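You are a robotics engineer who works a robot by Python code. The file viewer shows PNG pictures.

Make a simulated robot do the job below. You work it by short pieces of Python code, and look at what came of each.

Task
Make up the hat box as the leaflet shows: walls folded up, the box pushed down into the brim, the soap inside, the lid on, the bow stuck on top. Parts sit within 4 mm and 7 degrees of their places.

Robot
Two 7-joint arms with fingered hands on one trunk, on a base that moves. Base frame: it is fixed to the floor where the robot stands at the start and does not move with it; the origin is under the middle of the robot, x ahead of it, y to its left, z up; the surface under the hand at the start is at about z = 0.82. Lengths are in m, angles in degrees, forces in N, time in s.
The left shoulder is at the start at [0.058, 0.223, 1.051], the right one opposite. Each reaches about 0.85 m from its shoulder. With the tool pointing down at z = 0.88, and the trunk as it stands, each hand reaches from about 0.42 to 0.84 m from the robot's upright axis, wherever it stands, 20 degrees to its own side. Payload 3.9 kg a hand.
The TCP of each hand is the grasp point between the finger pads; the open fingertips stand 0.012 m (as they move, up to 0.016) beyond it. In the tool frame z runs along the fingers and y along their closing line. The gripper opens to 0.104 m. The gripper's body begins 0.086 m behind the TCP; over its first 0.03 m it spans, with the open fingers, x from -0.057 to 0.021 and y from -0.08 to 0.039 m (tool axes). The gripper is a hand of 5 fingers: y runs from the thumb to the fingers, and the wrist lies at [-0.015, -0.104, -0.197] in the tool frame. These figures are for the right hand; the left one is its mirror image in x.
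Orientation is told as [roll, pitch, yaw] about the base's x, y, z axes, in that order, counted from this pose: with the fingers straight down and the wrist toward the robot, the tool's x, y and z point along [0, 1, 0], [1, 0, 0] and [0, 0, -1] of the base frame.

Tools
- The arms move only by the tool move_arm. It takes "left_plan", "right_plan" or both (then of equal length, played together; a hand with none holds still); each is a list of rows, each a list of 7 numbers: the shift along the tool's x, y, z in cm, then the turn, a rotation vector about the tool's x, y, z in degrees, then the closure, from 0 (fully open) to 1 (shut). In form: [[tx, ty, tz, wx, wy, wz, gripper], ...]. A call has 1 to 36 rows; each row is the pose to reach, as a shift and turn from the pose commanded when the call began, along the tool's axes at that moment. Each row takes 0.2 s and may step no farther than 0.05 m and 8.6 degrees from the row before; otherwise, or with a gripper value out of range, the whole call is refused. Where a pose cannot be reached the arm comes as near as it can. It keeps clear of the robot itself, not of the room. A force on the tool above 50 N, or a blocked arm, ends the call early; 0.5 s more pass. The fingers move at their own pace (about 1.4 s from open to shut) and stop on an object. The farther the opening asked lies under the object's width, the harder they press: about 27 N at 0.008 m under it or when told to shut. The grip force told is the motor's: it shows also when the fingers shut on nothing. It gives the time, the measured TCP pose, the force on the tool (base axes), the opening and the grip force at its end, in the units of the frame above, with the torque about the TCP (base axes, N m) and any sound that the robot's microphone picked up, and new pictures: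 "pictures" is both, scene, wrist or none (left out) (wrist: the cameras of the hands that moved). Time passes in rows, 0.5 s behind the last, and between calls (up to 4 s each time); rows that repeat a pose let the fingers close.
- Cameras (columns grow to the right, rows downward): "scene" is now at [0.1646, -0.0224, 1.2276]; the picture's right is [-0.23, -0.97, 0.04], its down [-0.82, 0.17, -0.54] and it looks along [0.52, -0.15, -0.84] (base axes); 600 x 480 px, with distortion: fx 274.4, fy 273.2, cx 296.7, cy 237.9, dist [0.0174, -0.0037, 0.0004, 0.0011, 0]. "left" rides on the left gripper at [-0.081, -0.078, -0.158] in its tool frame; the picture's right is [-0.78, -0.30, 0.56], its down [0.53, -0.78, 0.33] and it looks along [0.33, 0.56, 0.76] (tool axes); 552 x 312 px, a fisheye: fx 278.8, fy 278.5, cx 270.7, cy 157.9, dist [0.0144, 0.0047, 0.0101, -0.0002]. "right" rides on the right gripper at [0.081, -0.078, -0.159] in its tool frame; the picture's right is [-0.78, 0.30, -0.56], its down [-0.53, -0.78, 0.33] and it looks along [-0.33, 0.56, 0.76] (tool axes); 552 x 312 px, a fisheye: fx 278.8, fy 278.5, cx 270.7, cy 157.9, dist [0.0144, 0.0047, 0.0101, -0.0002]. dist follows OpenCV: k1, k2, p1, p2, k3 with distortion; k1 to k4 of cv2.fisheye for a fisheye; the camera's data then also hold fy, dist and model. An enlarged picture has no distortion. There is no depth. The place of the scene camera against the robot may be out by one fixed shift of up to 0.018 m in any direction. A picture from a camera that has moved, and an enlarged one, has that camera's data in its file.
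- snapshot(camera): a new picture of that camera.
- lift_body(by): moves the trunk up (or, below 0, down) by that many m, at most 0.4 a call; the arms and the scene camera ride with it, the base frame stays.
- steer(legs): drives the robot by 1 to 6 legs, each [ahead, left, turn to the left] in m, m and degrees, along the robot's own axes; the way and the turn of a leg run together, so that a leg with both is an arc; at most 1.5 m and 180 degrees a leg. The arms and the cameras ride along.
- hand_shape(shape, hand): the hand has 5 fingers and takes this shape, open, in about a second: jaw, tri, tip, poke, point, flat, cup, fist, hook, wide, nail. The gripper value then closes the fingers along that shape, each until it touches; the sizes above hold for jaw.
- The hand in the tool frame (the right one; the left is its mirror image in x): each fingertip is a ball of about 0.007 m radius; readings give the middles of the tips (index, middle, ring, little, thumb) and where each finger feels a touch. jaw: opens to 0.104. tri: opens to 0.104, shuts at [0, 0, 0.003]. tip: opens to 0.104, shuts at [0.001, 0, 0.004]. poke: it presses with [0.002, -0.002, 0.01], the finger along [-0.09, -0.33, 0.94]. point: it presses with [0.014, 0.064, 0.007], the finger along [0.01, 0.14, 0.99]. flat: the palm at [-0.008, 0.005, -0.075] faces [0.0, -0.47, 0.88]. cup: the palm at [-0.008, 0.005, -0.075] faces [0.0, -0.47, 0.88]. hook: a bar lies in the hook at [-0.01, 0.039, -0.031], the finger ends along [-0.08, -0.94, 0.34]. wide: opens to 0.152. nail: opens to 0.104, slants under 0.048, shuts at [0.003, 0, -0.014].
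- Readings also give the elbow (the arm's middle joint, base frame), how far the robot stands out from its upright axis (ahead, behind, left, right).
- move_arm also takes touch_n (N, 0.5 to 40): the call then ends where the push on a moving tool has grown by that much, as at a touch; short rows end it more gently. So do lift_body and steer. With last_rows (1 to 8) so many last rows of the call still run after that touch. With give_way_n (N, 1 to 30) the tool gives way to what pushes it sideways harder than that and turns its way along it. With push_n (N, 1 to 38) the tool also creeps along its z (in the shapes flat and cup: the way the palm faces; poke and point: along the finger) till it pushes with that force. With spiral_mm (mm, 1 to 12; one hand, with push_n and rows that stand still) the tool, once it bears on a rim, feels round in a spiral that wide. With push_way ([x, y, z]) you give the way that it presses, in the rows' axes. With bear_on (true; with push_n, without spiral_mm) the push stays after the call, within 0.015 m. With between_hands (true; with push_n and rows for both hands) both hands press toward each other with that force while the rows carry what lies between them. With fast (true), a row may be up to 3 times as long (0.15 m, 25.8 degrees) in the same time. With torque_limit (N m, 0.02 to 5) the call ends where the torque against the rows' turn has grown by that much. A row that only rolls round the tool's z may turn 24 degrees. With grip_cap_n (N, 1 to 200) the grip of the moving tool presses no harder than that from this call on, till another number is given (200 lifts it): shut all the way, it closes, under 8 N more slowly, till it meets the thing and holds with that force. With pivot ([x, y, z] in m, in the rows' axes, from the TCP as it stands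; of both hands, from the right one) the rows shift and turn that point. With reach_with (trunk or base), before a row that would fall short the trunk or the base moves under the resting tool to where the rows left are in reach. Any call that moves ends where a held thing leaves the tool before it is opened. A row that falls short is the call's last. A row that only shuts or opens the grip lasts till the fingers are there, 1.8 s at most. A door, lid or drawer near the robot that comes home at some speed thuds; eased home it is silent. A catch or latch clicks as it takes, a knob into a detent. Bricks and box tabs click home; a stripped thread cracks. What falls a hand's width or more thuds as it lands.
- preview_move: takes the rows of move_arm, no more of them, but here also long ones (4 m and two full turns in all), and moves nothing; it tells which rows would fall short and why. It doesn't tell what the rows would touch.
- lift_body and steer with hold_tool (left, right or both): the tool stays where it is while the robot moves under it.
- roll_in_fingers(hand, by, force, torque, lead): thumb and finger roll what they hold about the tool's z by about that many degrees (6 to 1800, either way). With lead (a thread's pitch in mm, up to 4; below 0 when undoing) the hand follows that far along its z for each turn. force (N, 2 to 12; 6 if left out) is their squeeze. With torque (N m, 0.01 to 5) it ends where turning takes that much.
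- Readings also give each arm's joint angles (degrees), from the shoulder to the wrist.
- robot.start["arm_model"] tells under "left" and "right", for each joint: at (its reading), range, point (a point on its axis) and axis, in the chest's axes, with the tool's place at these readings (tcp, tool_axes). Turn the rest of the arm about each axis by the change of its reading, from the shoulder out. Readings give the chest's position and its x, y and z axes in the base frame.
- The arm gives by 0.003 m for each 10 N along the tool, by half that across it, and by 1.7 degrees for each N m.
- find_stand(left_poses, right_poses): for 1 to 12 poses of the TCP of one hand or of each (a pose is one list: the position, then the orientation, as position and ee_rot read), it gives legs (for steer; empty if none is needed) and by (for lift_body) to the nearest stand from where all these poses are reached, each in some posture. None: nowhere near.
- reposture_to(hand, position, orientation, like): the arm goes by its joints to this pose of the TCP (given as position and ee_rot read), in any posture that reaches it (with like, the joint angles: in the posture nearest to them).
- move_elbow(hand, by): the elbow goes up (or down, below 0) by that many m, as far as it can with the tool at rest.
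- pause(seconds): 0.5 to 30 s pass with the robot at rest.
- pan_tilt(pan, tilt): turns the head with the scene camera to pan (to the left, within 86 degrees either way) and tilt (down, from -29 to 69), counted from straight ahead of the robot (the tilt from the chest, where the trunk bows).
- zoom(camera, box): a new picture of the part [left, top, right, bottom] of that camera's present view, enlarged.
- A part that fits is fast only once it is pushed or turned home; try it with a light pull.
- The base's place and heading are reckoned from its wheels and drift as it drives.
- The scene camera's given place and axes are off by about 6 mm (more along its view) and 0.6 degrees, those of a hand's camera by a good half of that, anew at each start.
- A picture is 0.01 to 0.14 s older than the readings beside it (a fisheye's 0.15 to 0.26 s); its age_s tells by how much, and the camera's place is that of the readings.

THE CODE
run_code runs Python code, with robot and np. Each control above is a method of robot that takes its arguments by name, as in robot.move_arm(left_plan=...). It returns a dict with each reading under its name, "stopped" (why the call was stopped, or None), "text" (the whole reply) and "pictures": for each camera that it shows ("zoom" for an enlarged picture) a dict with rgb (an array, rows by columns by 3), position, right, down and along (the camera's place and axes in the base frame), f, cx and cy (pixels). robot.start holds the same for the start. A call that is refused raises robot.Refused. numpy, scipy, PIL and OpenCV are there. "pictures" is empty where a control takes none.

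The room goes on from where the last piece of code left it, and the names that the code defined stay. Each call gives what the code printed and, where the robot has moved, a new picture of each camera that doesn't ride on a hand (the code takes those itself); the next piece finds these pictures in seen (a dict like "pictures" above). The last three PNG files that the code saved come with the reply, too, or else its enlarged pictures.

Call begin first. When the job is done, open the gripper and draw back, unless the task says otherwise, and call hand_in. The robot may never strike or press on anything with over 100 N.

Request:
begin()

```text
The code runs in /workdir/runs/start0.
t: 0.0
left_position: [0.5892, 0.1952, 1.1153]
left_ee_rot: [0.0, 0.1, 0.0]
left_ft_force: [0.4, -0.5, 0.2]
left_ft_torque: [-0.01, 0.01, 0.0]
left_grip_width: 0.1037
left_finger_force: 0.1
left_shape: jaw
left_fingertips: [[-0.0059, 0.0586, 0.0031], [0.0114, 0.059, 0.0046], [0.0281, 0.0597, -0.0003], [0.0422, 0.0578, -0.0187], [0.0002, -0.0586, 0.0021]]
left_joint angles: [101.3, 24.9, -37.3, 82.6, 49.6, -115.4, 32.9]
left_elbow: [0.357, 0.3518, 1.0763]
right_position: [0.5226, -0.2597, 1.129]
right_ee_rot: [0.0, 0.2, 0.0]
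right_ft_force: [-0.7, -1.0, 0.7]
right_ft_torque: [-0.03, 0.02, 0.03]
right_grip_width: 0.1036
right_finger_force: 0.1
right_shape: jaw
right_fingertips: [[0.0059, 0.0575, 0.0029], [-0.0111, 0.0589, 0.0042], [-0.0284, 0.0595, -0.0002], [-0.0428, 0.0572, -0.0195], [-0.0002, -0.0596, 0.002]]
right_joint angles: [108.6, 43.9, -47.6, 95.1, -109.3, 112.5, -140.2]
right_elbow: [0.2988, -0.4403, 1.1028]
trunk travel left (down, up): [-0.175, 0.216]
robot x, y, heading: [-0.0001, -0.001, -0.2]
stands out: [0.665, 0.423, 0.428, 0.521]
chest position: [0.0204, 0.0006, 1.0566]
chest axes: [[0.9856, 0.0001, -0.1691], [0.0, 1.0, 0.0005], [0.1691, -0.0005, 0.9856]]
head pan, tilt: [-13.3, 47.6]
at 0 s; pictures: scene
```

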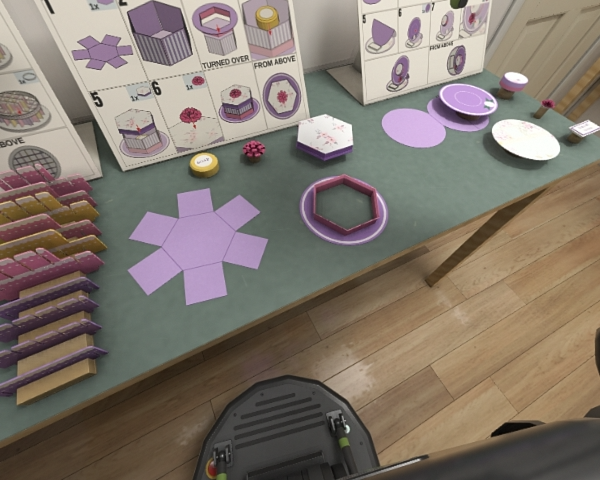

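```python
from PIL import Image
print(robot.start.keys())
p=robot.start['pictures']['scene']; print({k:v for k,v in p.items() if k!='rgb'})
print(robot.start['arm_model'])
z1=robot.zoom(camera='scene',box=[40,0,320,180])
z2=robot.zoom(camera='scene',box=[170,90,410,260])
z3=robot.zoom(camera='scene',box=[110,170,290,320])
print(z1['text'])
```

```text
dict_keys(['stopped', 'text', 't', 'left_position', 'left_ee_rot', 'left_ft_force', 'left_ft_torque', 'left_grip_width', 'left_finger_force', 'left_shape', 'left_fingertips', 'left_joint angles', 'left_elbow', 'right_position', 'right_ee_rot', 'right_ft_force', 'right_ft_torque', 'right_grip_width', 'right_finger_force', 'right_shape', 'right_fingertips', 'right_joint angles', 'right_elbow', 'trunk travel left (down, up)', 'robot x, y, heading', 'stands out', 'chest position', 'chest axes', 'head pan, tilt', 'pictures', 'arm_model'])
{'position': array([ 0.1646, -0.0224,  1.2276]), 'right': array([-0.2261, -0.9734,  0.0383]), 'down': array([-0.8228,  0.1697, -0.5424]), 'along': array([ 0.5215, -0.1542, -0.8392]), 'f': 274.4, 'cx': 296.7, 'cy': 237.9, 'fy': 273.2, 'dist': array([ 0.0174, -0.0037,  0.0004,  0.0011,  0.    ]), 'model': 'radial', 'age_s': 0.124}
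{'left': {'at': [101.27, 24.85, -37.28, 82.58, 49.55, -115.4, 32.91], 'range': [[-66.0, 170.0], [-23.0, 147.0], [-147.0, 147.0], [2.0, 144.0], [-164.0, 164.0], [-115.0, 115.0], [-172.0, 172.0]], 'point': [[0.0372, 0.154, 0.0002], [0.0372, 0.2235, 0.0002], [0.1247, 0.2648, 0.0178], [0.3305, 0.3502, 0.0756], [0.3678, 0.3126, 0.1589], [0.4103, 0.2117, 0.333], [0.4504, 0.2117, 0.2954]], 'axis': [[-0.0001, -1.0, 0.0005], [-0.1979, 0.0005, 0.9802], [-0.8895, -0.4203, -0.1794], [0.4476, -0.7222, -0.5273], [-0.2063, 0.4904, -0.8468], [-0.3718, -0.8397, -0.3957], [-0.7291, 0.0003, 0.6844]], 'slides': [False, False, False, False, False, False, False], 'tcp': [0.5468, 0.1966, 0.1565], 'tool_axes': [[-0.0001, 1.0, -0.0005], [0.9854, 0.0002, 0.1705], [0.1705, -0.0005, -0.9854]]}, 'right': {'at': [108.58, 43.9, -47.61, 95.12, -109.33, 112.5, -140.15], 'range': [[-66.0, 170.0], [-23.0, 147.0], [-147.0, 147.0], [2.0, 144.0], [-164.0, 164.0], [-115.0, 115.0], [-172.0, 172.0]], 'point': [[0.0372, -0.1531, 0.0004], [0.0372, -0.2226, 0.0004], [0.1043, -0.2907, 0.0232], [0.2661, -0.439, 0.0923], [0.3002, -0.3946, 0.1737], [0.3427, -0.2728, 0.3339], [0.3828, -0.2728, 0.2962]], 'axis': [[-0.0001, -1.0, 0.0005], [0.321, -0.0005, -0.9471], [0.6824, -0.6933, 0.2316], [-0.6798, -0.4855, 0.5497], [0.2067, 0.5924, 0.7787], [-0.439, 0.7674, -0.4673], [0.7287, -0.0001, -0.6849]], 'slides': [False, False, False, False, False, False, False], 'tcp': [0.4791, -0.2578, 0.1572], 'tool_axes': [[-0.0003, 1.0, -0.0005], [0.9855, 0.0004, 0.1698], [0.1698, -0.0004, -0.9855]]}}
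2.16 times; it has an f, cx and cy of its own
at 0 s; pictures: 002_zoom.png, 003_zoom.png, 004_zoom.png
```

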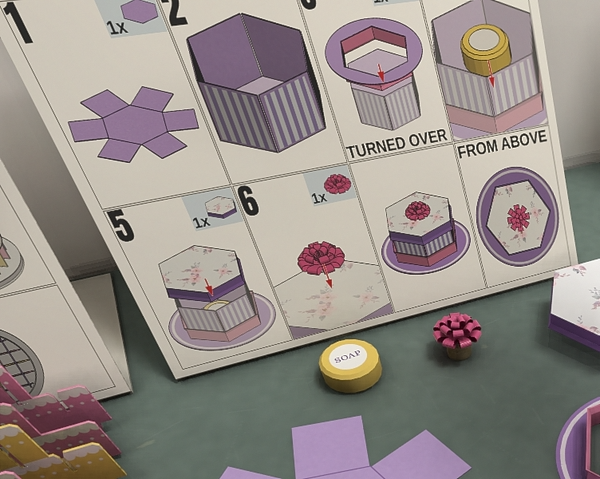

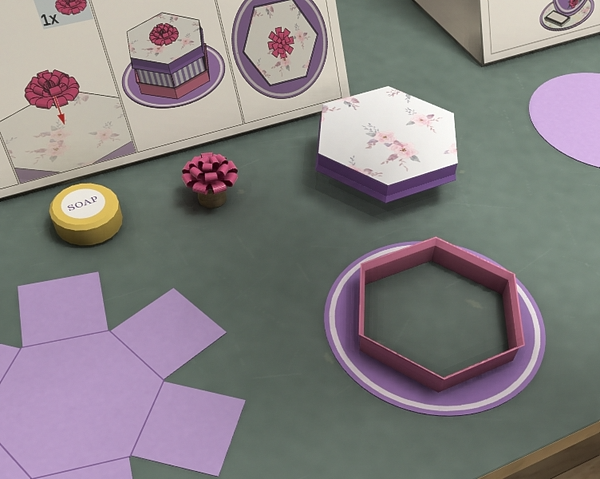

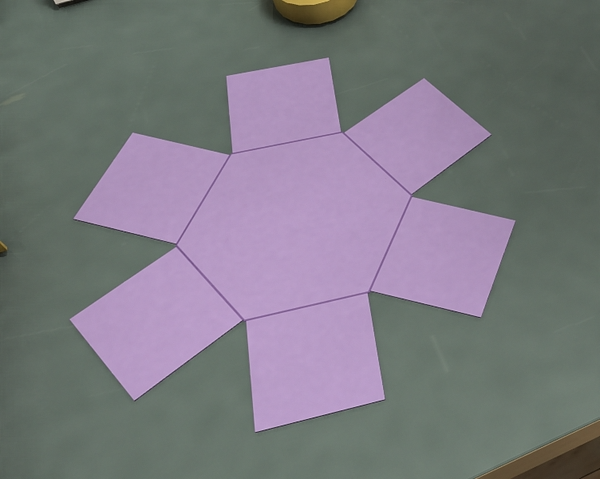

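```python
r=robot.pan_tilt(pan=8,tilt=22)
print(r['text'])
```

```text
t: 1.3
left_position: [0.5895, 0.1949, 1.1152]
left_ee_rot: [0.1, 0.1, 0.0]
left_ft_force: [0.9, -0.7, 0.9]
left_ft_torque: [0.0, -0.03, 0.01]
left_grip_width: 0.1037
left_finger_force: 0.2
left_shape: jaw
left_fingertips: [[-0.0059, 0.0586, 0.0031], [0.0114, 0.059, 0.0046], [0.0281, 0.0597, -0.0003], [0.0422, 0.0578, -0.0187], [0.0002, -0.0586, 0.0021]]
left_joint angles: [101.3, 24.8, -37.3, 82.5, 49.5, -115.4, 32.9]
left_elbow: [0.3598, 0.3507, 1.0774]
right_position: [0.5228, -0.2601, 1.1287]
right_ee_rot: [0.1, 0.3, 0.0]
right_ft_force: [-0.2, -0.1, 0.7]
right_ft_torque: [0.02, 0.02, 0.0]
right_grip_width: 0.1036
right_finger_force: 0.0
right_shape: jaw
right_fingertips: [[0.0059, 0.0575, 0.0029], [-0.0111, 0.0589, 0.0042], [-0.0284, 0.0595, -0.0002], [-0.0428, 0.0572, -0.0195], [-0.0002, -0.0596, 0.002]]
right_joint angles: [108.5, 43.9, -47.6, 95.0, -109.3, 112.5, -140.2]
right_elbow: [0.2967, -0.4416, 1.1034]
trunk travel left (down, up): [-0.175, 0.216]
robot x, y, heading: [-0.0001, -0.001, -0.2]
stands out: [0.666, 0.423, 0.428, 0.521]
chest position: [0.0204, 0.0006, 1.0566]
chest axes: [[0.9856, 0.0001, -0.169], [0.0, 1.0, 0.0005], [0.169, -0.0005, 0.9856]]
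head pan, tilt: [8.0, 22.0]
at 1 s; pictures: scene
```

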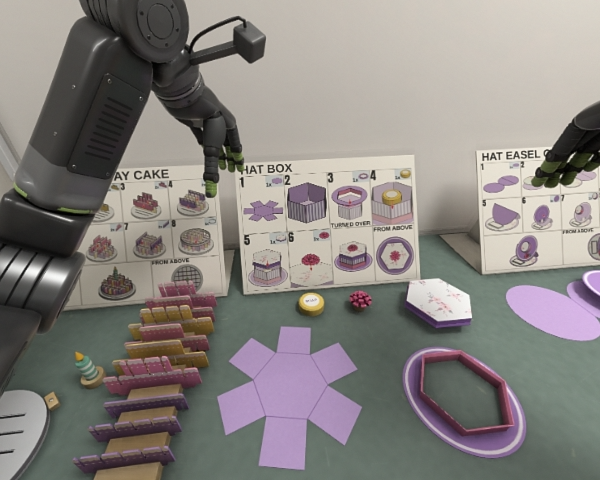

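```python
z1=robot.zoom(camera='scene',box=[230,150,430,300])
z2=robot.zoom(camera='scene',box=[322,158,422,238])
z3=robot.zoom(camera='scene',box=[325,215,425,295])
```

```text
at 1 s; pictures: 007_zoom.png, 008_zoom.png, 009_zoom.png
```

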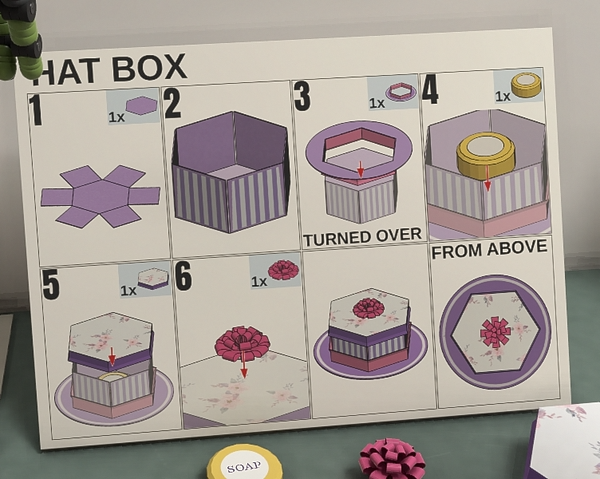

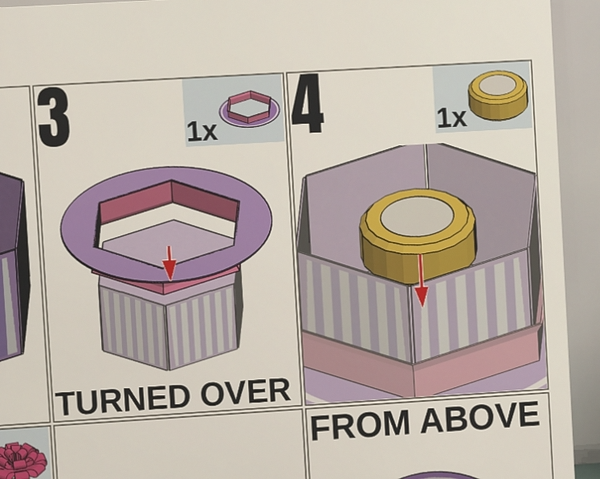

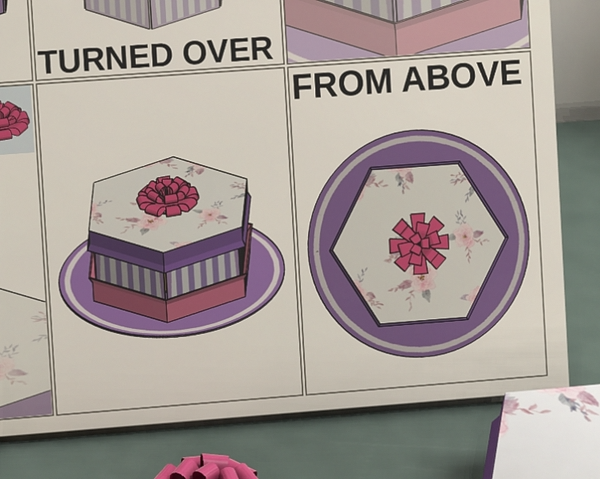

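```python
z2=robot.zoom(camera='scene',box=[235,160,335,240])
z3=robot.zoom(camera='scene',box=[238,220,338,300])
z3=robot.zoom(camera='scene',box=[385,265,485,345])
```

```text
at 1 s; pictures: 010_zoom.png, 011_zoom.png, 012_zoom.png
```

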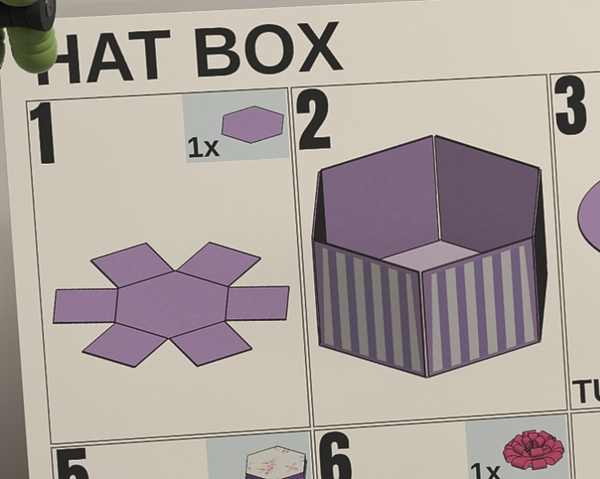

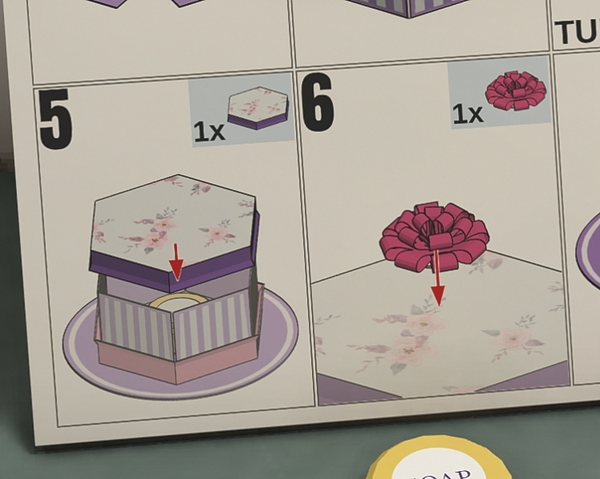

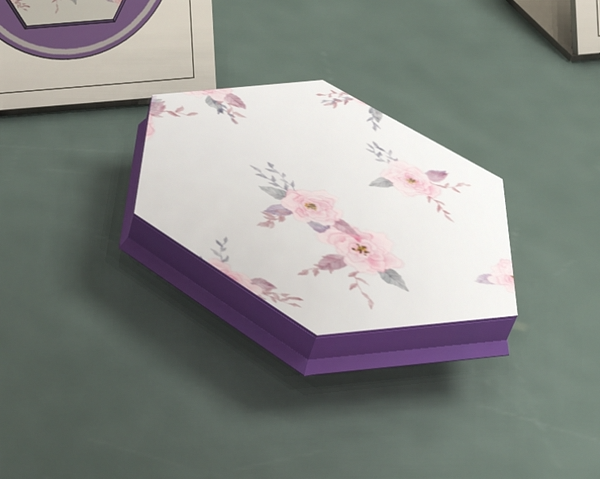

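```python
import cv2, numpy as np
from scipy.spatial.transform import Rotation as Rot
from PIL import Image, ImageDraw
np.set_printoptions(precision=4,suppress=True,linewidth=160)
R0=np.array([[0,1,0],[1,0,0],[0,0,-1.]]).T
def rpy2R(rpy): return Rot.from_euler('xyz',rpy,degrees=True).as_matrix()@R0
def R2rpy(R): return Rot.from_matrix(R@R0.T).as_euler('xyz',degrees=True)
def camR(p):
    M=np.array([p['right'],p['down'],p['along']],float).T
    u,s,vt=np.linalg.svd(M); return u@vt
def Kof(p): return np.array([[p['f'],0,p['cx']],[0,p.get('fy',p['f']),p['cy']],[0,0,1.]])
def rays(p,uv):
    uv=np.array(uv,float).reshape(-1,1,2); K=Kof(p)
    if 'dist' in p and p.get('model') not in (None,'radial'):
        n=cv2.fisheye.undistortPoints(uv,K,np.array(p['dist'],float)[:4])
    elif 'dist' in p:
        n=cv2.undistortPoints(uv,K,np.array(p['dist'],float))
    else:
        n=cv2.undistortPoints(uv,K,np.zeros(5))
    n=n.reshape(-1,2); d=np.c_[n,np.ones(len(n))]@camR(p).T
    return d/np.linalg.norm(d,axis=1,keepdims=True)
def onz(p,uv,z):
    d=rays(p,uv); o=np.array(p['position'])
    return o+d*((z-o[2])/d[:,2])[:,None]
def proj(p,P):
    P=np.array(P,float).reshape(-1,3); c=(P-np.array(p['position']))@camR(p); K=Kof(p)
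    if 'dist' in p and p.get('model') not in (None,'radial'):
        uv,_=cv2.fisheye.projectPoints(c.reshape(-1,1,3),np.zeros(3),np.zeros(3),K,np.array(p['dist'],float)[:4])
    else:
        uv,_=cv2.projectPoints(c.reshape(-1,1,3),np.zeros(3),np.zeros(3),K,np.array(p.get('dist',np.zeros(5)),float))
    return uv.reshape(-1,2)
def tri(obs):
    A=np.zeros((3,3));b=np.zeros(3);L=[]
    for p,uv in obs:
        d=rays(p,[uv])[0];o=np.array(p['position']);M=np.eye(3)-np.outer(d,d);A+=M;b+=M@o;L.append((M,o))
    X=np.linalg.solve(A,b); return X,[round(float(np.linalg.norm(M@(X-o))),4) for M,o in L]
def snap(c): return robot.snapshot(camera=c)['pictures'][c]
def zoom(c,box): return robot.zoom(camera=c,box=[int(b) for b in box])['pictures']['zoom']
def save(p,name,scale=1):
    im=Image.fromarray(np.asarray(p['rgb'] if isinstance(p,dict) else p).astype(np.uint8))
    if scale!=1: im=im.resize((int(im.width*scale),int(im.height*scale)),Image.LANCZOS)
    im.save(name)
r=robot.pan_tilt(pan=0,tilt=42)
S=r['pictures']['scene']
L=snap('left');Rr=snap('right')
save(L,'l.png',1.5);save(Rr,'r.png',1.5)
print({k:v for k,v in L.items() if k!='rgb'})
print({k:v for k,v in S.items() if k!='rgb'})
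```

```text
{'position': array([0.5123, 0.114 , 1.2747]), 'right': array([-0.2971, -0.7771, -0.5549]), 'down': array([-0.7784,  0.5338, -0.3305]), 'along': array([ 0.553 ,  0.3338, -0.7634]), 'f': 278.8, 'cx': 270.7, 'cy': 157.9, 'fy': 278.5, 'dist': array([ 0.0144,  0.0047,  0.0101, -0.0002]), 'model': 'fisheye', 'age_s': 0.188}
{'position': array([ 0.1748, -0.0004,  1.2358]), 'right': array([ 0.0017, -1.    , -0.0007]), 'down': array([-0.7845, -0.0009, -0.6201]), 'along': array([ 0.6201,  0.0016, -0.7845]), 'f': 274.4, 'cx': 296.7, 'cy': 237.9, 'fy': 273.2, 'dist': array([ 0.0174, -0.0037,  0.0004,  0.0011,  0.    ]), 'model': 'radial', 'age_s': 0.126}
at 3 s; pictures: scene, l.png, r.png
```

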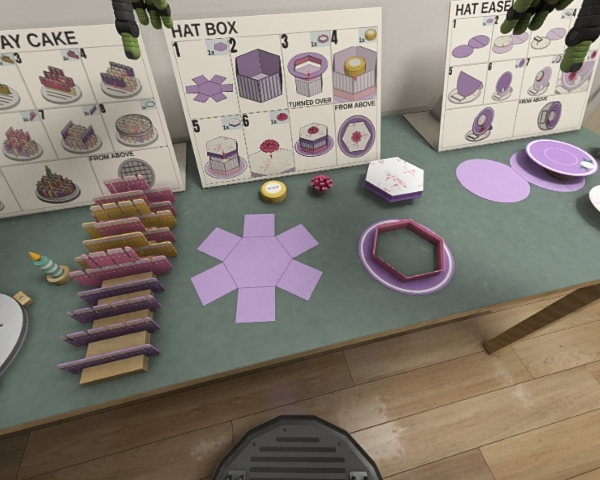

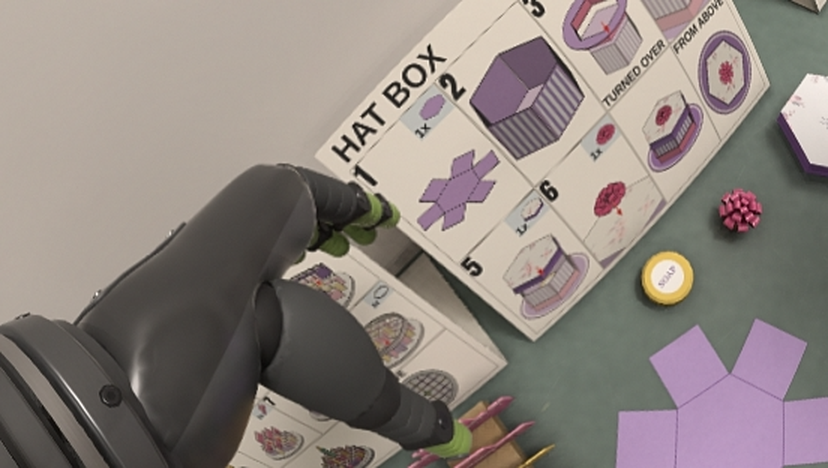

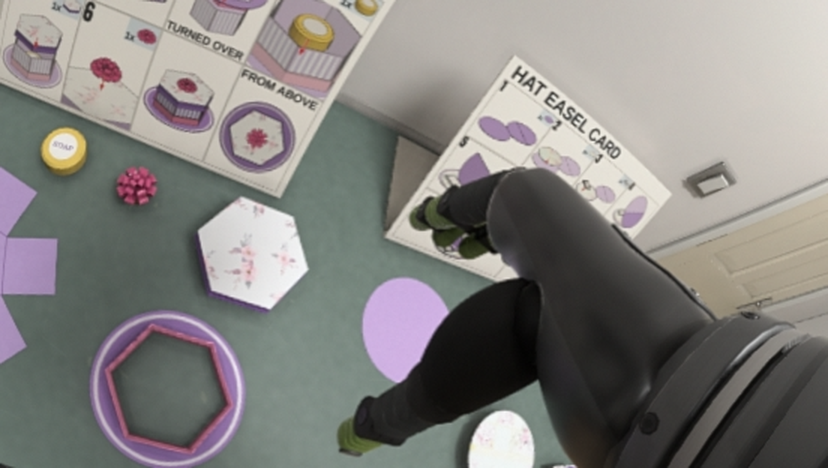

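```python
Zn=zoom('scene',[180,205,330,325]); save(Zn,'zn.png',1.5)
Zb=zoom('scene',[350,205,465,297]); save(Zb,'zb.png',1.5)
Zr=zoom('right',[30,190,190,312]); save(Zr,'zr.png',1.5)
print(Zn['rgb'].shape,Zb['rgb'].shape,Zr['rgb'].shape)
print({k:v for k,v in Zr.items() if k!='rgb'})
```

```text
(479, 600, 3) (479, 600, 3) (552, 552, 3)
{'position': array([ 0.4457, -0.1783,  1.2868]), 'right': array([ 0.297 , -0.777 ,  0.5549]), 'down': array([-0.7778, -0.534 , -0.3315]), 'along': array([ 0.554 , -0.3332, -0.763 ]), 'f': 550.2, 'cx': 716.3, 'cy': 13.4, 'age_s': 0.173}
at 3 s; pictures: zn.png, zb.png, zr.png
```

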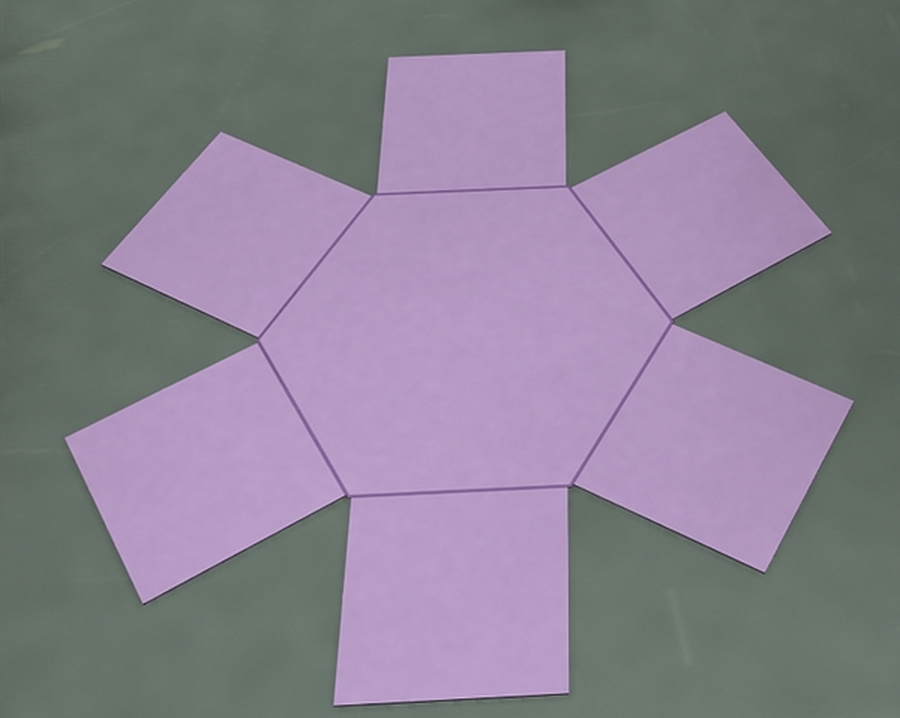

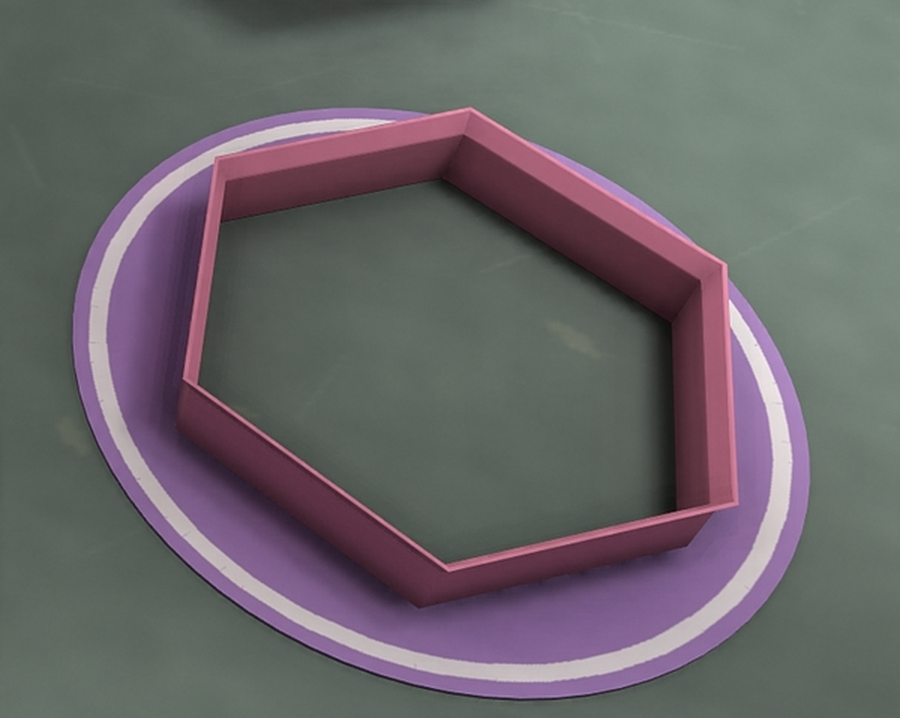

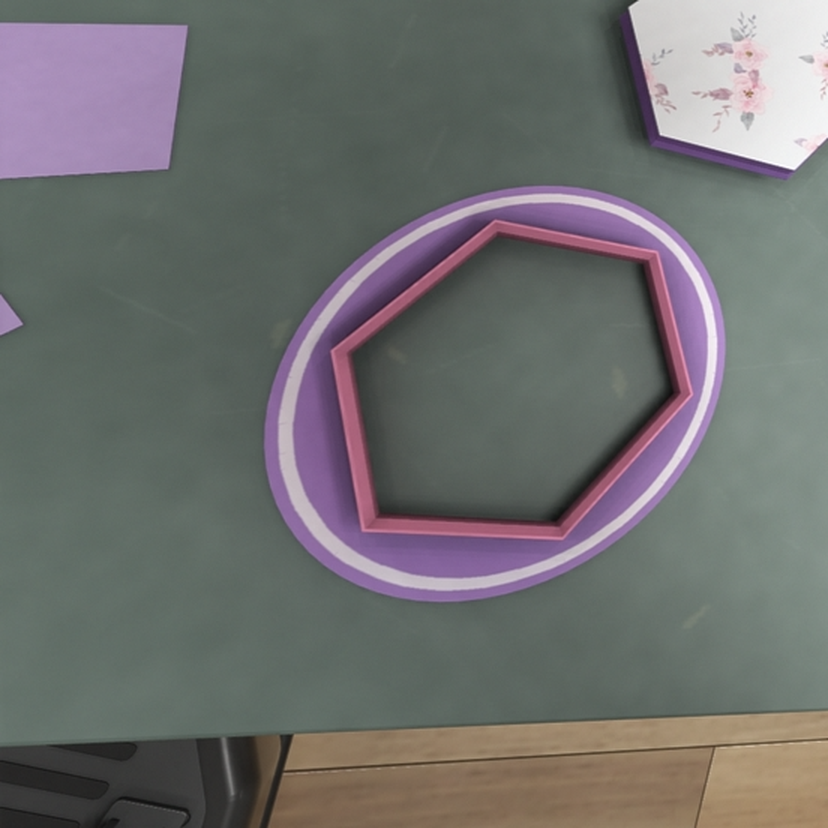

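```python
zt=0.82
hexn=np.array([[374,195],[569,186],[673,321],[571,486],[349,496],[258,340]])/1.5
H=onz(Zn,hexn,zt); c=H.mean(0); print('net',c,np.linalg.norm(H-c,axis=1), np.degrees(np.arctan2(*(H-c)[:,[1,0]].T)))
tips=np.array([[389,57],[565,50],[725,111],[831,232],[853,401],[765,571],[568,692],[334,705],[143,603],[65,438],[102,264],[221,131]])/1.5
T=onz(Zn,tips,zt); print(T, np.linalg.norm((T[0::2]+T[1::2])/2-c,axis=1), np.linalg.norm(T[0::2]-T[1::2],axis=1))
bt=np.array([[216,157],[471,108],[726,264],[737,504],[448,571],[183,381]])/1.5
br=np.array([[497,220],[657,252],[692,393],[564,539],[362,530],[332,350]])/1.5
for s in range(6):
    res=[tri([(Zb,bt[i]),(Zr,br[(i+s)%6])]) for i in range(6)]
    print(s,np.array([x[0] for x in res]).mean(0),np.mean([x[1] for x in res]))
for z in (0.84,0.845):
  for Z,b in ((Zb,bt),(Zr,br)):
    H=onz(Z,b,z); c=H.mean(0); print('brim',c,np.linalg.norm(H-c,axis=1), np.degrees(np.arctan2(*(H-c)[:,[1,0]].T)))
print(onz(Zb,np.array([[222,220],[441,179],[672,321]])/1.5,zt))
print('table edge',onz(S,[[0,432],[300,350],[599,277]],zt), onz(Zr,np.array([[0,746],[827,711]])/1.5,zt))
print('leaflet',onz(S,[[203,187],[381,163]],zt))
print('soap,bow,lid',onz(S,[[272,187]],.84),onz(S,[[321,181]],.85),onz(S,[[394,174]],.86))
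```

```text
net [0.4516 0.0709 0.82  ] [0.0629 0.0631 0.0629 0.0631 0.0628 0.0629] [  33.3973  -26.7187  -86.7567 -146.8889  153.3184   93.2036]
[[ 0.5652  0.1079  0.82  ]
 [ 0.5686  0.047   0.82  ]
 [ 0.5404 -0.0085  0.82  ]
 [ 0.4892 -0.0418  0.82  ]
 [ 0.4268 -0.0453  0.82  ]
 [ 0.3727 -0.0181  0.82  ]
 [ 0.3385  0.0342  0.82  ]
 [ 0.335   0.0948  0.82  ]
 [ 0.3631  0.1505  0.82  ]
 [ 0.4141  0.1839  0.82  ]
 [ 0.4764  0.1874  0.82  ]
 [ 0.5313  0.1601  0.82  ]] [0.1155 0.115  0.1149 0.115  0.1151 0.1154] [0.061  0.061  0.0606 0.0608 0.0609 0.0614]
0 [ 0.4548 -0.1925  0.8577] 0.0021499999999999996
1 [ 0.4573 -0.1877  0.8592] 0.020966666666666665
2 [ 0.4569 -0.1874  0.8618] 0.035866666666666665
3 [ 0.4538 -0.1917  0.8634] 0.042
4 [ 0.4514 -0.1964  0.8616] 0.0356
5 [ 0.4518 -0.1969  0.8589] 0.021099999999999997
brim [ 0.4692 -0.1997  0.84  ] [0.0688 0.0688 0.0687 0.0685 0.0687 0.069 ] [  43.5658  -16.1932  -76.0076 -136.145   163.8668  104.366 ]
brim [ 0.4541 -0.1951  0.84  ] [0.0673 0.0671 0.0671 0.0679 0.0676 0.0675] [  43.4096  -16.1603  -75.8447 -135.8974  163.55    103.7869]
brim [ 0.4655 -0.1972  0.845 ] [0.0679 0.068  0.0678 0.0676 0.0679 0.0681] [  43.5658  -16.1932  -76.0076 -136.145   163.8668  104.366 ]
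brim [ 0.454  -0.1949  0.845 ] [0.0665 0.0663 0.0664 0.0671 0.0669 0.0668] [  43.4096  -16.1603  -75.8447 -135.8974  163.55    103.7869]
[[ 0.5154 -0.1577  0.82  ]
 [ 0.529  -0.2161  0.82  ]
 [ 0.4839 -0.261   0.82  ]]
table edge [[ 0.1989  0.364   0.82  ]
 [ 0.2947 -0.0046  0.82  ]
 [ 0.4189 -0.515   0.82  ]] [[ 0.3099 -0.1235  0.82  ]
 [ 0.3737 -0.39    0.82  ]]
leaflet [[ 0.6507  0.2127  0.82  ]
 [ 0.7392 -0.206   0.82  ]]
soap,bow,lid [[0.6281 0.0539 0.84  ]] [[ 0.6359 -0.0514  0.85  ]] [[ 0.6465 -0.2066  0.86  ]]
at 3 s; pictures: none, as the robot has not moved
```

```python
a=robot.pan_tilt(pan=-86,tilt=55)['pictures']['scene']; save(a,'a.png')
b=robot.pan_tilt(pan=86,tilt=55)['pictures']['scene']; save(b,'b.png')
r=robot.pan_tilt(pan=0,tilt=40)
```

```text
at 10 s; pictures: scene, a.png, b.png
```

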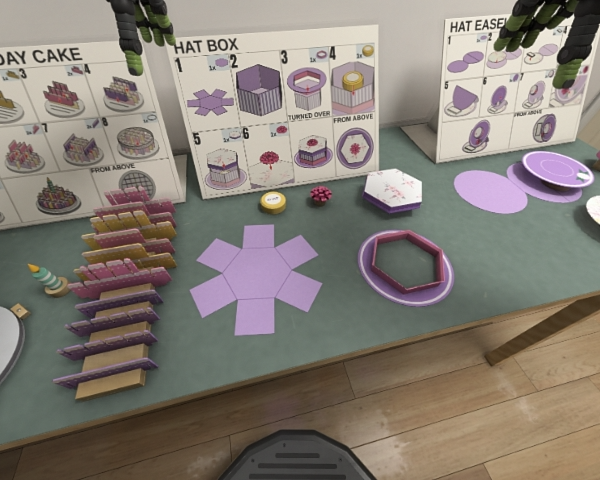

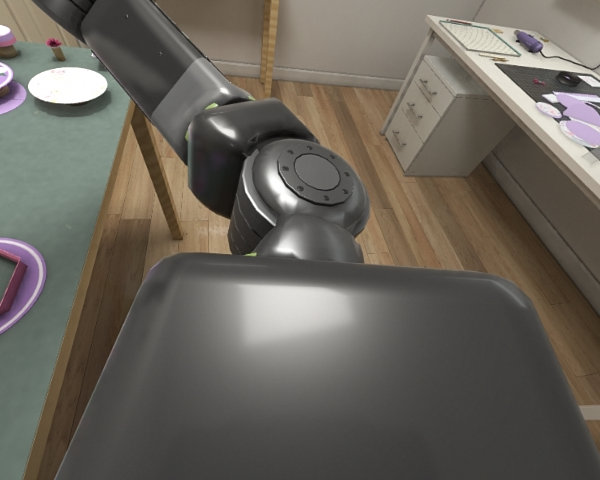

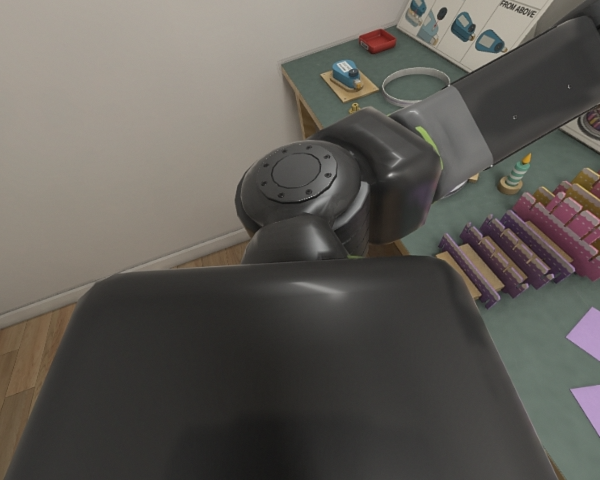

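```python
for z in (0.72,0.76,0.8):
    P=onz(a,[[426,17],[599,193]],z); print(z,P)
    th=np.radians(13.5); U=np.array([np.cos(th),np.sin(th),0]);V=np.array([-np.sin(th),np.cos(th),0])
    print(P@U,P@V)
P=onz(a,[[384,135],[405,175],[470,176],[500,172],[599,300]],0.0);print(P,P@U,P@V)
P=onz(b,[[0,328],[240,243]],0.0);print(P,P@U,P@V)
```

```text
0.72 [[-0.6682 -2.2748  0.72  ]
 [-0.9897 -0.8229  0.72  ]]
[-1.1808 -1.1544] [-2.056  -0.5692]
0.76 [[-0.6098 -2.1034  0.76  ]
 [-0.9061 -0.7652  0.76  ]]
[-1.084  -1.0597] [-1.9029 -0.5326]
0.8 [[-0.5514 -1.932   0.8   ]
 [-0.8225 -0.7075  0.8   ]]
[-0.9872 -0.965 ] [-1.7499 -0.496 ]
[[-0.6996 -2.0898  0.    ]
 [-0.8083 -1.646   0.    ]
 [-1.3478 -1.7726  0.    ]
 [-1.6394 -1.8928  0.    ]
 [-1.8654 -0.8489  0.    ]] [-1.1681 -1.1702 -1.7244 -2.036  -2.012 ] [-1.8687 -1.4118 -1.409  -1.4578 -0.39  ]
[[-1.7332  0.6638  0.    ]
 [-0.3969  0.9763  0.    ]] [-1.5304 -0.1581] [1.05  1.042]
at 10 s; pictures: none, as the robot has not moved
```

```python
r=robot.steer(legs=[[-0.11,0,0],[0,-0.19,0],[0,0,13.7]])
print(r['text'])
```

```text
t: 12.9
left_position: [0.4176, 0.1441, 1.1172]
left_ee_rot: [0.1, 0.0, 13.7]
left_ft_force: [-0.4, 0.5, -0.3]
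left_ft_torque: [0.04, 0.0, 0.02]
left_grip_width: 0.1038
left_finger_force: 0.1
left_shape: jaw
left_fingertips: [[-0.0059, 0.0586, 0.0031], [0.0114, 0.059, 0.0046], [0.0281, 0.0597, -0.0003], [0.0422, 0.0578, -0.0187], [0.0002, -0.0586, 0.0021]]
left_joint angles: [101.3, 24.9, -37.3, 82.6, 49.6, -115.4, 32.9]
left_elbow: [0.1573, 0.2396, 1.0738]
right_position: [0.4599, -0.3114, 1.1293]
right_ee_rot: [0.1, 0.2, 13.8]
right_ft_force: [0.2, 0.3, -0.3]
right_ft_torque: [0.04, 0.0, 0.01]
right_grip_width: 0.1038
right_finger_force: 0.1
right_shape: jaw
right_fingertips: [[0.0059, 0.0575, 0.0029], [-0.0111, 0.0589, 0.0042], [-0.0284, 0.0595, -0.0002], [-0.0428, 0.0572, -0.0195], [-0.0002, -0.0596, 0.002]]
right_joint angles: [108.6, 43.9, -47.6, 95.1, -109.3, 112.6, -140.1]
right_elbow: [0.29, -0.541, 1.1017]
trunk travel left (down, up): [-0.175, 0.216]
robot x, y, heading: [-0.1079, -0.1859, 14.0]
stands out: [0.665, 0.423, 0.428, 0.521]
chest position: [-0.0866, -0.1827, 1.0574]
chest axes: [[0.9571, 0.2354, -0.1689], [-0.2386, 0.9711, 0.001], [0.1643, 0.0393, 0.9856]]
head pan, tilt: [0.0, 40.0]
at 13 s; pictures: scene
```

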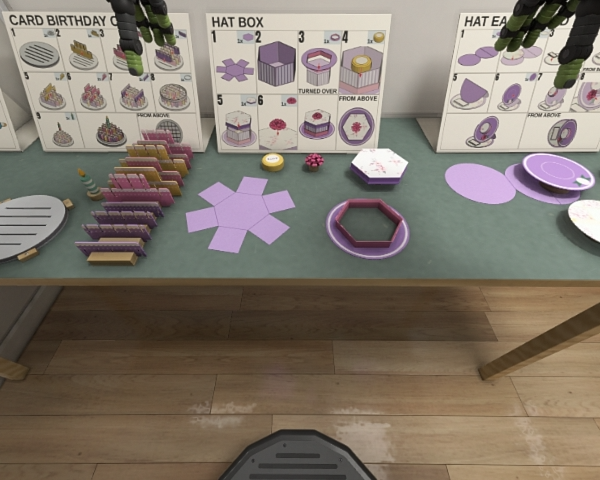

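```python
TH=np.radians(14.0); RW=Rot.from_euler('z',TH).as_matrix(); OW=np.array([-0.1079,-0.1859,0])
def toW(p): return (np.array(p,float)-OW)@RW
def toB(p): return np.array(p,float)@RW.T+OW
def picW(p):
    q=dict(p); q['position']=toW(p['position'])
    for k in ('right','down','along'): q[k]=np.array(p[k])@RW
    return q
def snap(c): return picW(robot.snapshot(camera=c)['pictures'][c])
def zoom(c,box): return picW(robot.zoom(camera=c,box=[int(b) for b in box])['pictures']['zoom'])
ST={'r':r}; G={'left':0.0,'right':0.0}
def upd(r): ST['r']=r; return r
def pose(h):
    r=ST['r']; return toW(r[h+'_position']), RW.T@rpy2R(r[h+'_ee_rot'])
def force(h): return np.array(ST['r'][h+'_ft_force'])@RW
def tipsW(h):
    p,R=pose(h); return p+np.array(ST['r'][h+'_fingertips'])@R.T
def show(h=None):
    r=ST['r']
    for hh in ([h] if h else ['left','right']):
        p,R=pose(hh); print(hh,'p',p,'rpy',R2rpy(R).round(1),'F',force(hh).round(1),'w',r[hh+'_grip_width'],'ff',r[hh+'_finger_force'],'q',r[hh+'_joint angles'], {k:v for k,v in r.items() if k.startswith(hh) and ('touch' in k or 'feel' in k)})
    ex={k:v for k,v in r.items() if not k.startswith(('left','right')) and k not in ('text','pictures','trunk travel left (down, up)','robot x, y, heading','stands out','chest position','chest axes','head pan, tilt','arm_model') and v is not None}
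    print(ex)
def asR(o): 
    o=np.array(o,float); return o if o.shape==(3,3) else rpy2R(o)
def mkrows(h,wps,step=0.025,rstep=6,n=None):
    # wps: list of (pos,ori,grip[,nrows])
    p0,Rz=pose(h); pp,Rp,gp=p0,Rz,G[h]; rows=[]
    for w in wps:
        p=pp if w[0] is None else np.array(w[0],float); R=Rp if w[1] is None else asR(w[1]); g=gp if w[2] is None else w[2]
        rv=Rot.from_matrix(Rp.T@R).as_rotvec()
        k=int(max(1,np.ceil(np.linalg.norm(p-pp)/step),np.ceil(np.degrees(np.linalg.norm(rv))/rstep)))
        if len(w)>3: k=max(k,w[3])
        if n: k=n
        for i in range(1,k+1):
            s=i/k; pi=pp+(p-pp)*s; Ri=Rp@Rot.from_rotvec(rv*s).as_matrix()
            rows.append([float(x) for x in [*(Rz.T@(pi-p0)*100),*np.degrees(Rot.from_matrix(Rz.T@Ri).as_rotvec()),gp+(g-gp)*s]])
        pp,Rp,gp=p,R,g
    return rows
def path(h,wps,step=0.025,rstep=6,quiet=False,**kw):
    rows=mkrows(h,wps,step,rstep)
    assert len(rows)<=36,len(rows)
    r=upd(robot.move_arm(**{h+'_plan':rows},pictures='none',**kw)); G[h]=rows[-1][6]
    if not quiet: show(h)
    return r
def mv(h,p=None,o=None,g=None,**kw): return path(h,[(p,o,g)],**kw)
def rel(h,d,g=None,**kw): return path(h,[(pose(h)[0]+np.array(d),None,g)],**kw)
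def prev(h,wps):
    r=robot.preview_move(**{h+'_plan':mkrows(h,wps,n=1)}); print(r['text']); return r
S=snap('scene')
print(onz(S,[[242,210],[368,228],[0,280],[599,278],[218,153],[381,152]],0.82))
show()
prev('left',[([0.59,0.13,0.95],[0,0,0],0),([0.59,0.13,0.84],[0,0,0],0),([0.48,0.13,0.84],[0,0,0],0)])
prev('right',[([0.55,-0.13,0.95],[0,0,0],0),([0.59,0.1,0.84],[0,0,30],0),([0.48,0.1,0.84],[0,0,30],0)])
```

```text
[[ 0.613   0.1175  0.82  ]
 [ 0.5582 -0.1491  0.82  ]
 [ 0.4373  0.5189  0.82  ]
 [ 0.4375 -0.5303  0.82  ]
 [ 0.8361  0.2103  0.82  ]
 [ 0.838  -0.2319  0.82  ]]
left p [0.5897 0.1931 1.1172] rpy [ 0.1  0.  -0.3] F [-0.3  0.6 -0.3] w 0.1038 ff 0.1 q [101.3, 24.9, -37.3, 82.6, 49.6, -115.4, 32.9] {}
right p [ 0.5206 -0.2591  1.1293] rpy [ 0.1  0.2 -0.2] F [ 0.3  0.2 -0.3] w 0.1038 ff 0.1 q [108.6, 43.9, -47.6, 95.1, -109.3, 112.6, -140.1] {}
{'t': 12.9}
every row is in reach
left fingertips at the last pose, as now bent (base frame): [[0.382, 0.065, 0.838], [0.379, 0.082, 0.837], [0.376, 0.099, 0.84], [0.369, 0.113, 0.859], [0.267, 0.043, 0.839]]
every row is in reach
right fingertips at the last pose, as now bent (base frame): [[0.371, 0.071, 0.837], [0.384, 0.06, 0.836], [0.396, 0.047, 0.84], [0.405, 0.035, 0.859], [0.291, -0.015, 0.838]]
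at 13 s; pictures: scene
```

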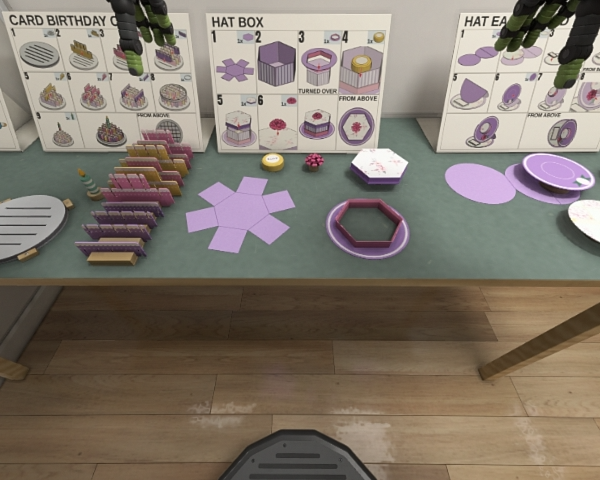

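```python
mv('left',[0.60,0.20,0.97],[0,0,0]); mv('right',[0.58,-0.22,0.97],[0,0,0])
r=upd(robot.hand_shape(shape='nail',hand='right')); print(r['right_fingertips'],r['right_grip_width'])
r=upd(robot.hand_shape(shape='point',hand='left')); print(r['left_fingertips'],r['left_grip_width'])
L=snap('left');Rr=snap('right'); save(L,'l.png',1.5);save(Rr,'r.png',1.5)
```

```text
left p [0.598  0.201  0.9713] rpy [ 0.   0.  -0.3] F [ 0.5 -0.4  0.1] w 0.1038 ff 0.1 q [86.7, 37.1, -48.7, 96.6, 52.9, -98.6, 42.2] {}
{'t': 15.3}
right p [ 0.579  -0.2186  0.97  ] rpy [ 0.  -0.2 -0.2] F [ 0.2 -0.6  0.5] w 0.1038 ff 0.2 q [94.4, 45.6, -62.1, 100.9, -118.4, 90.7, -132.1] {}
{'t': 18.1}
[[0.0004, 0.0581, 0.0026], [-0.0084, -0.0033, -0.0457], [-0.0243, -0.0082, -0.0514], [-0.0378, -0.0087, -0.0575], [-0.0002, -0.0596, 0.002]] 0.1035
[[-0.0138, 0.0646, -0.0006], [0.0101, -0.008, -0.0523], [0.025, -0.0109, -0.0568], [0.039, -0.0101, -0.0606], [-0.0192, 0.0327, -0.0266]] 0.0
at 21 s; pictures: scene, l.png, r.png
```

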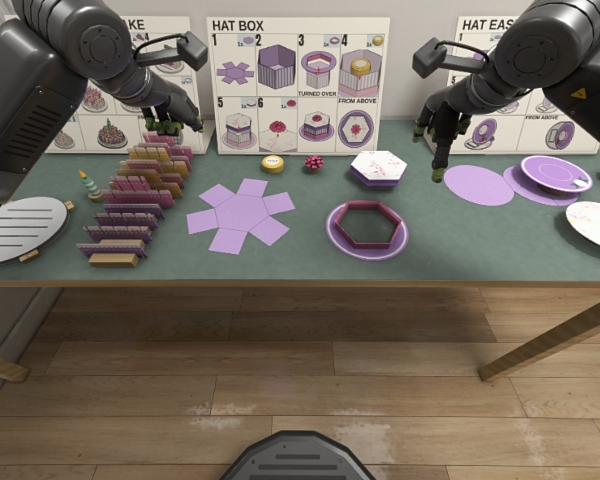

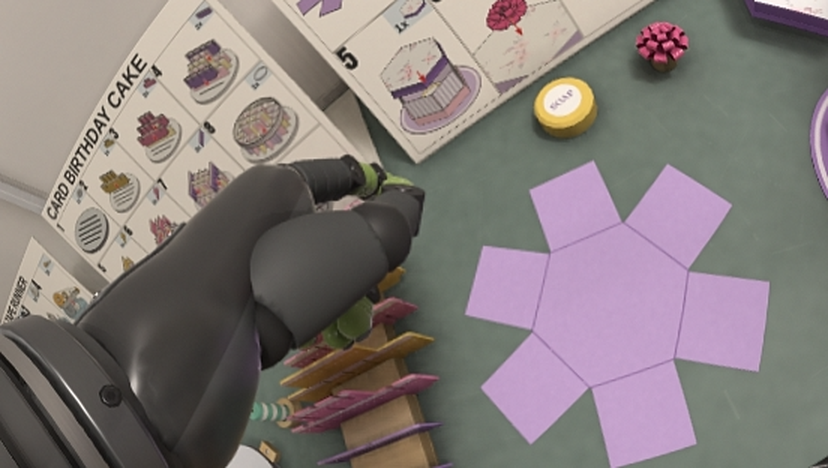

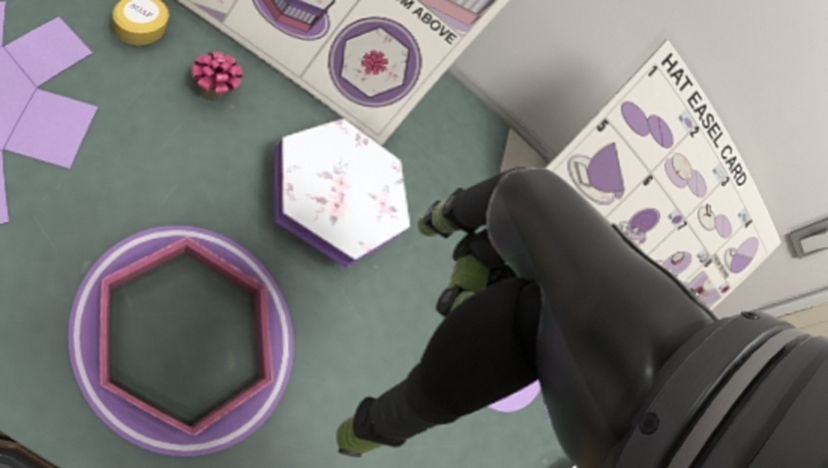

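```python
zt=0.82
hl=np.array([[550,253],[625,223],[689,270],[676,358],[591,387],[533,331]])/1.5
H=onz(L,hl,zt); c=H.mean(0); print('net',c,np.linalg.norm(H-c,axis=1), np.degrees(np.arctan2(*(H-c)[:,[1,0]].T)))
for uvl,uvr in [((731,205),(92,52)),((668,164),(64,9)),((769,281),(98,106)),((758,371),(70,167)),((564,99),(140,11))]:
    print(tri([(L,np.array(uvl)/1.5),(Rr,np.array(uvr)/1.5)]))
for g in (0.3,0.5,0.6,0.75,0.9):
    r=mv('right',g=g,quiet=True); print(g,r['right_grip_width'],r['right_fingertips'][0],r['right_fingertips'][4])
r=mv('right',g=0.62,quiet=True)
Z=zoom('right',[190,90,350,290]); save(Z,'a.png',1.3)
Z=zoom('scene',[400,100,500,200]); save(Z,'b.png',1.3)
```

```text
net [0.5935 0.1236 0.82  ] [0.0637 0.0623 0.0628 0.0633 0.0627 0.0632] [  19.7813  -41.4946 -100.4157 -160.0369  139.1717   79.4315]
(array([0.6146, 0.0199, 0.8961]), [0.0321, 0.0321])
(array([0.6367, 0.0479, 0.9106]), [0.0158, 0.0158])
(array([0.5822, 0.0098, 0.8764]), [0.0496, 0.0496])
(array([0.5476, 0.0272, 0.8334]), [0.0601, 0.0601])
(array([0.7562, 0.0612, 0.838 ]), [0.0023, 0.0023])
0.3 0.0717 [0.0015, 0.0439, 0.0039] [-0.0003, -0.0445, 0.0024]
0.5 0.0531 [0.0001, 0.0323, -0.0098] [0.0009, -0.0319, -0.0115]
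0.6 0.0421 [0.0012, 0.028, -0.0147] [0.0011, -0.0289, -0.0146]
0.75 0.0243 [0.0035, 0.018, -0.0147] [0.0017, -0.02, -0.0148]
0.9 0.0095 [0.0037, 0.0118, -0.0137] [0.0031, -0.0126, -0.0154]
at 28 s; pictures: scene, a.png, b.png
```

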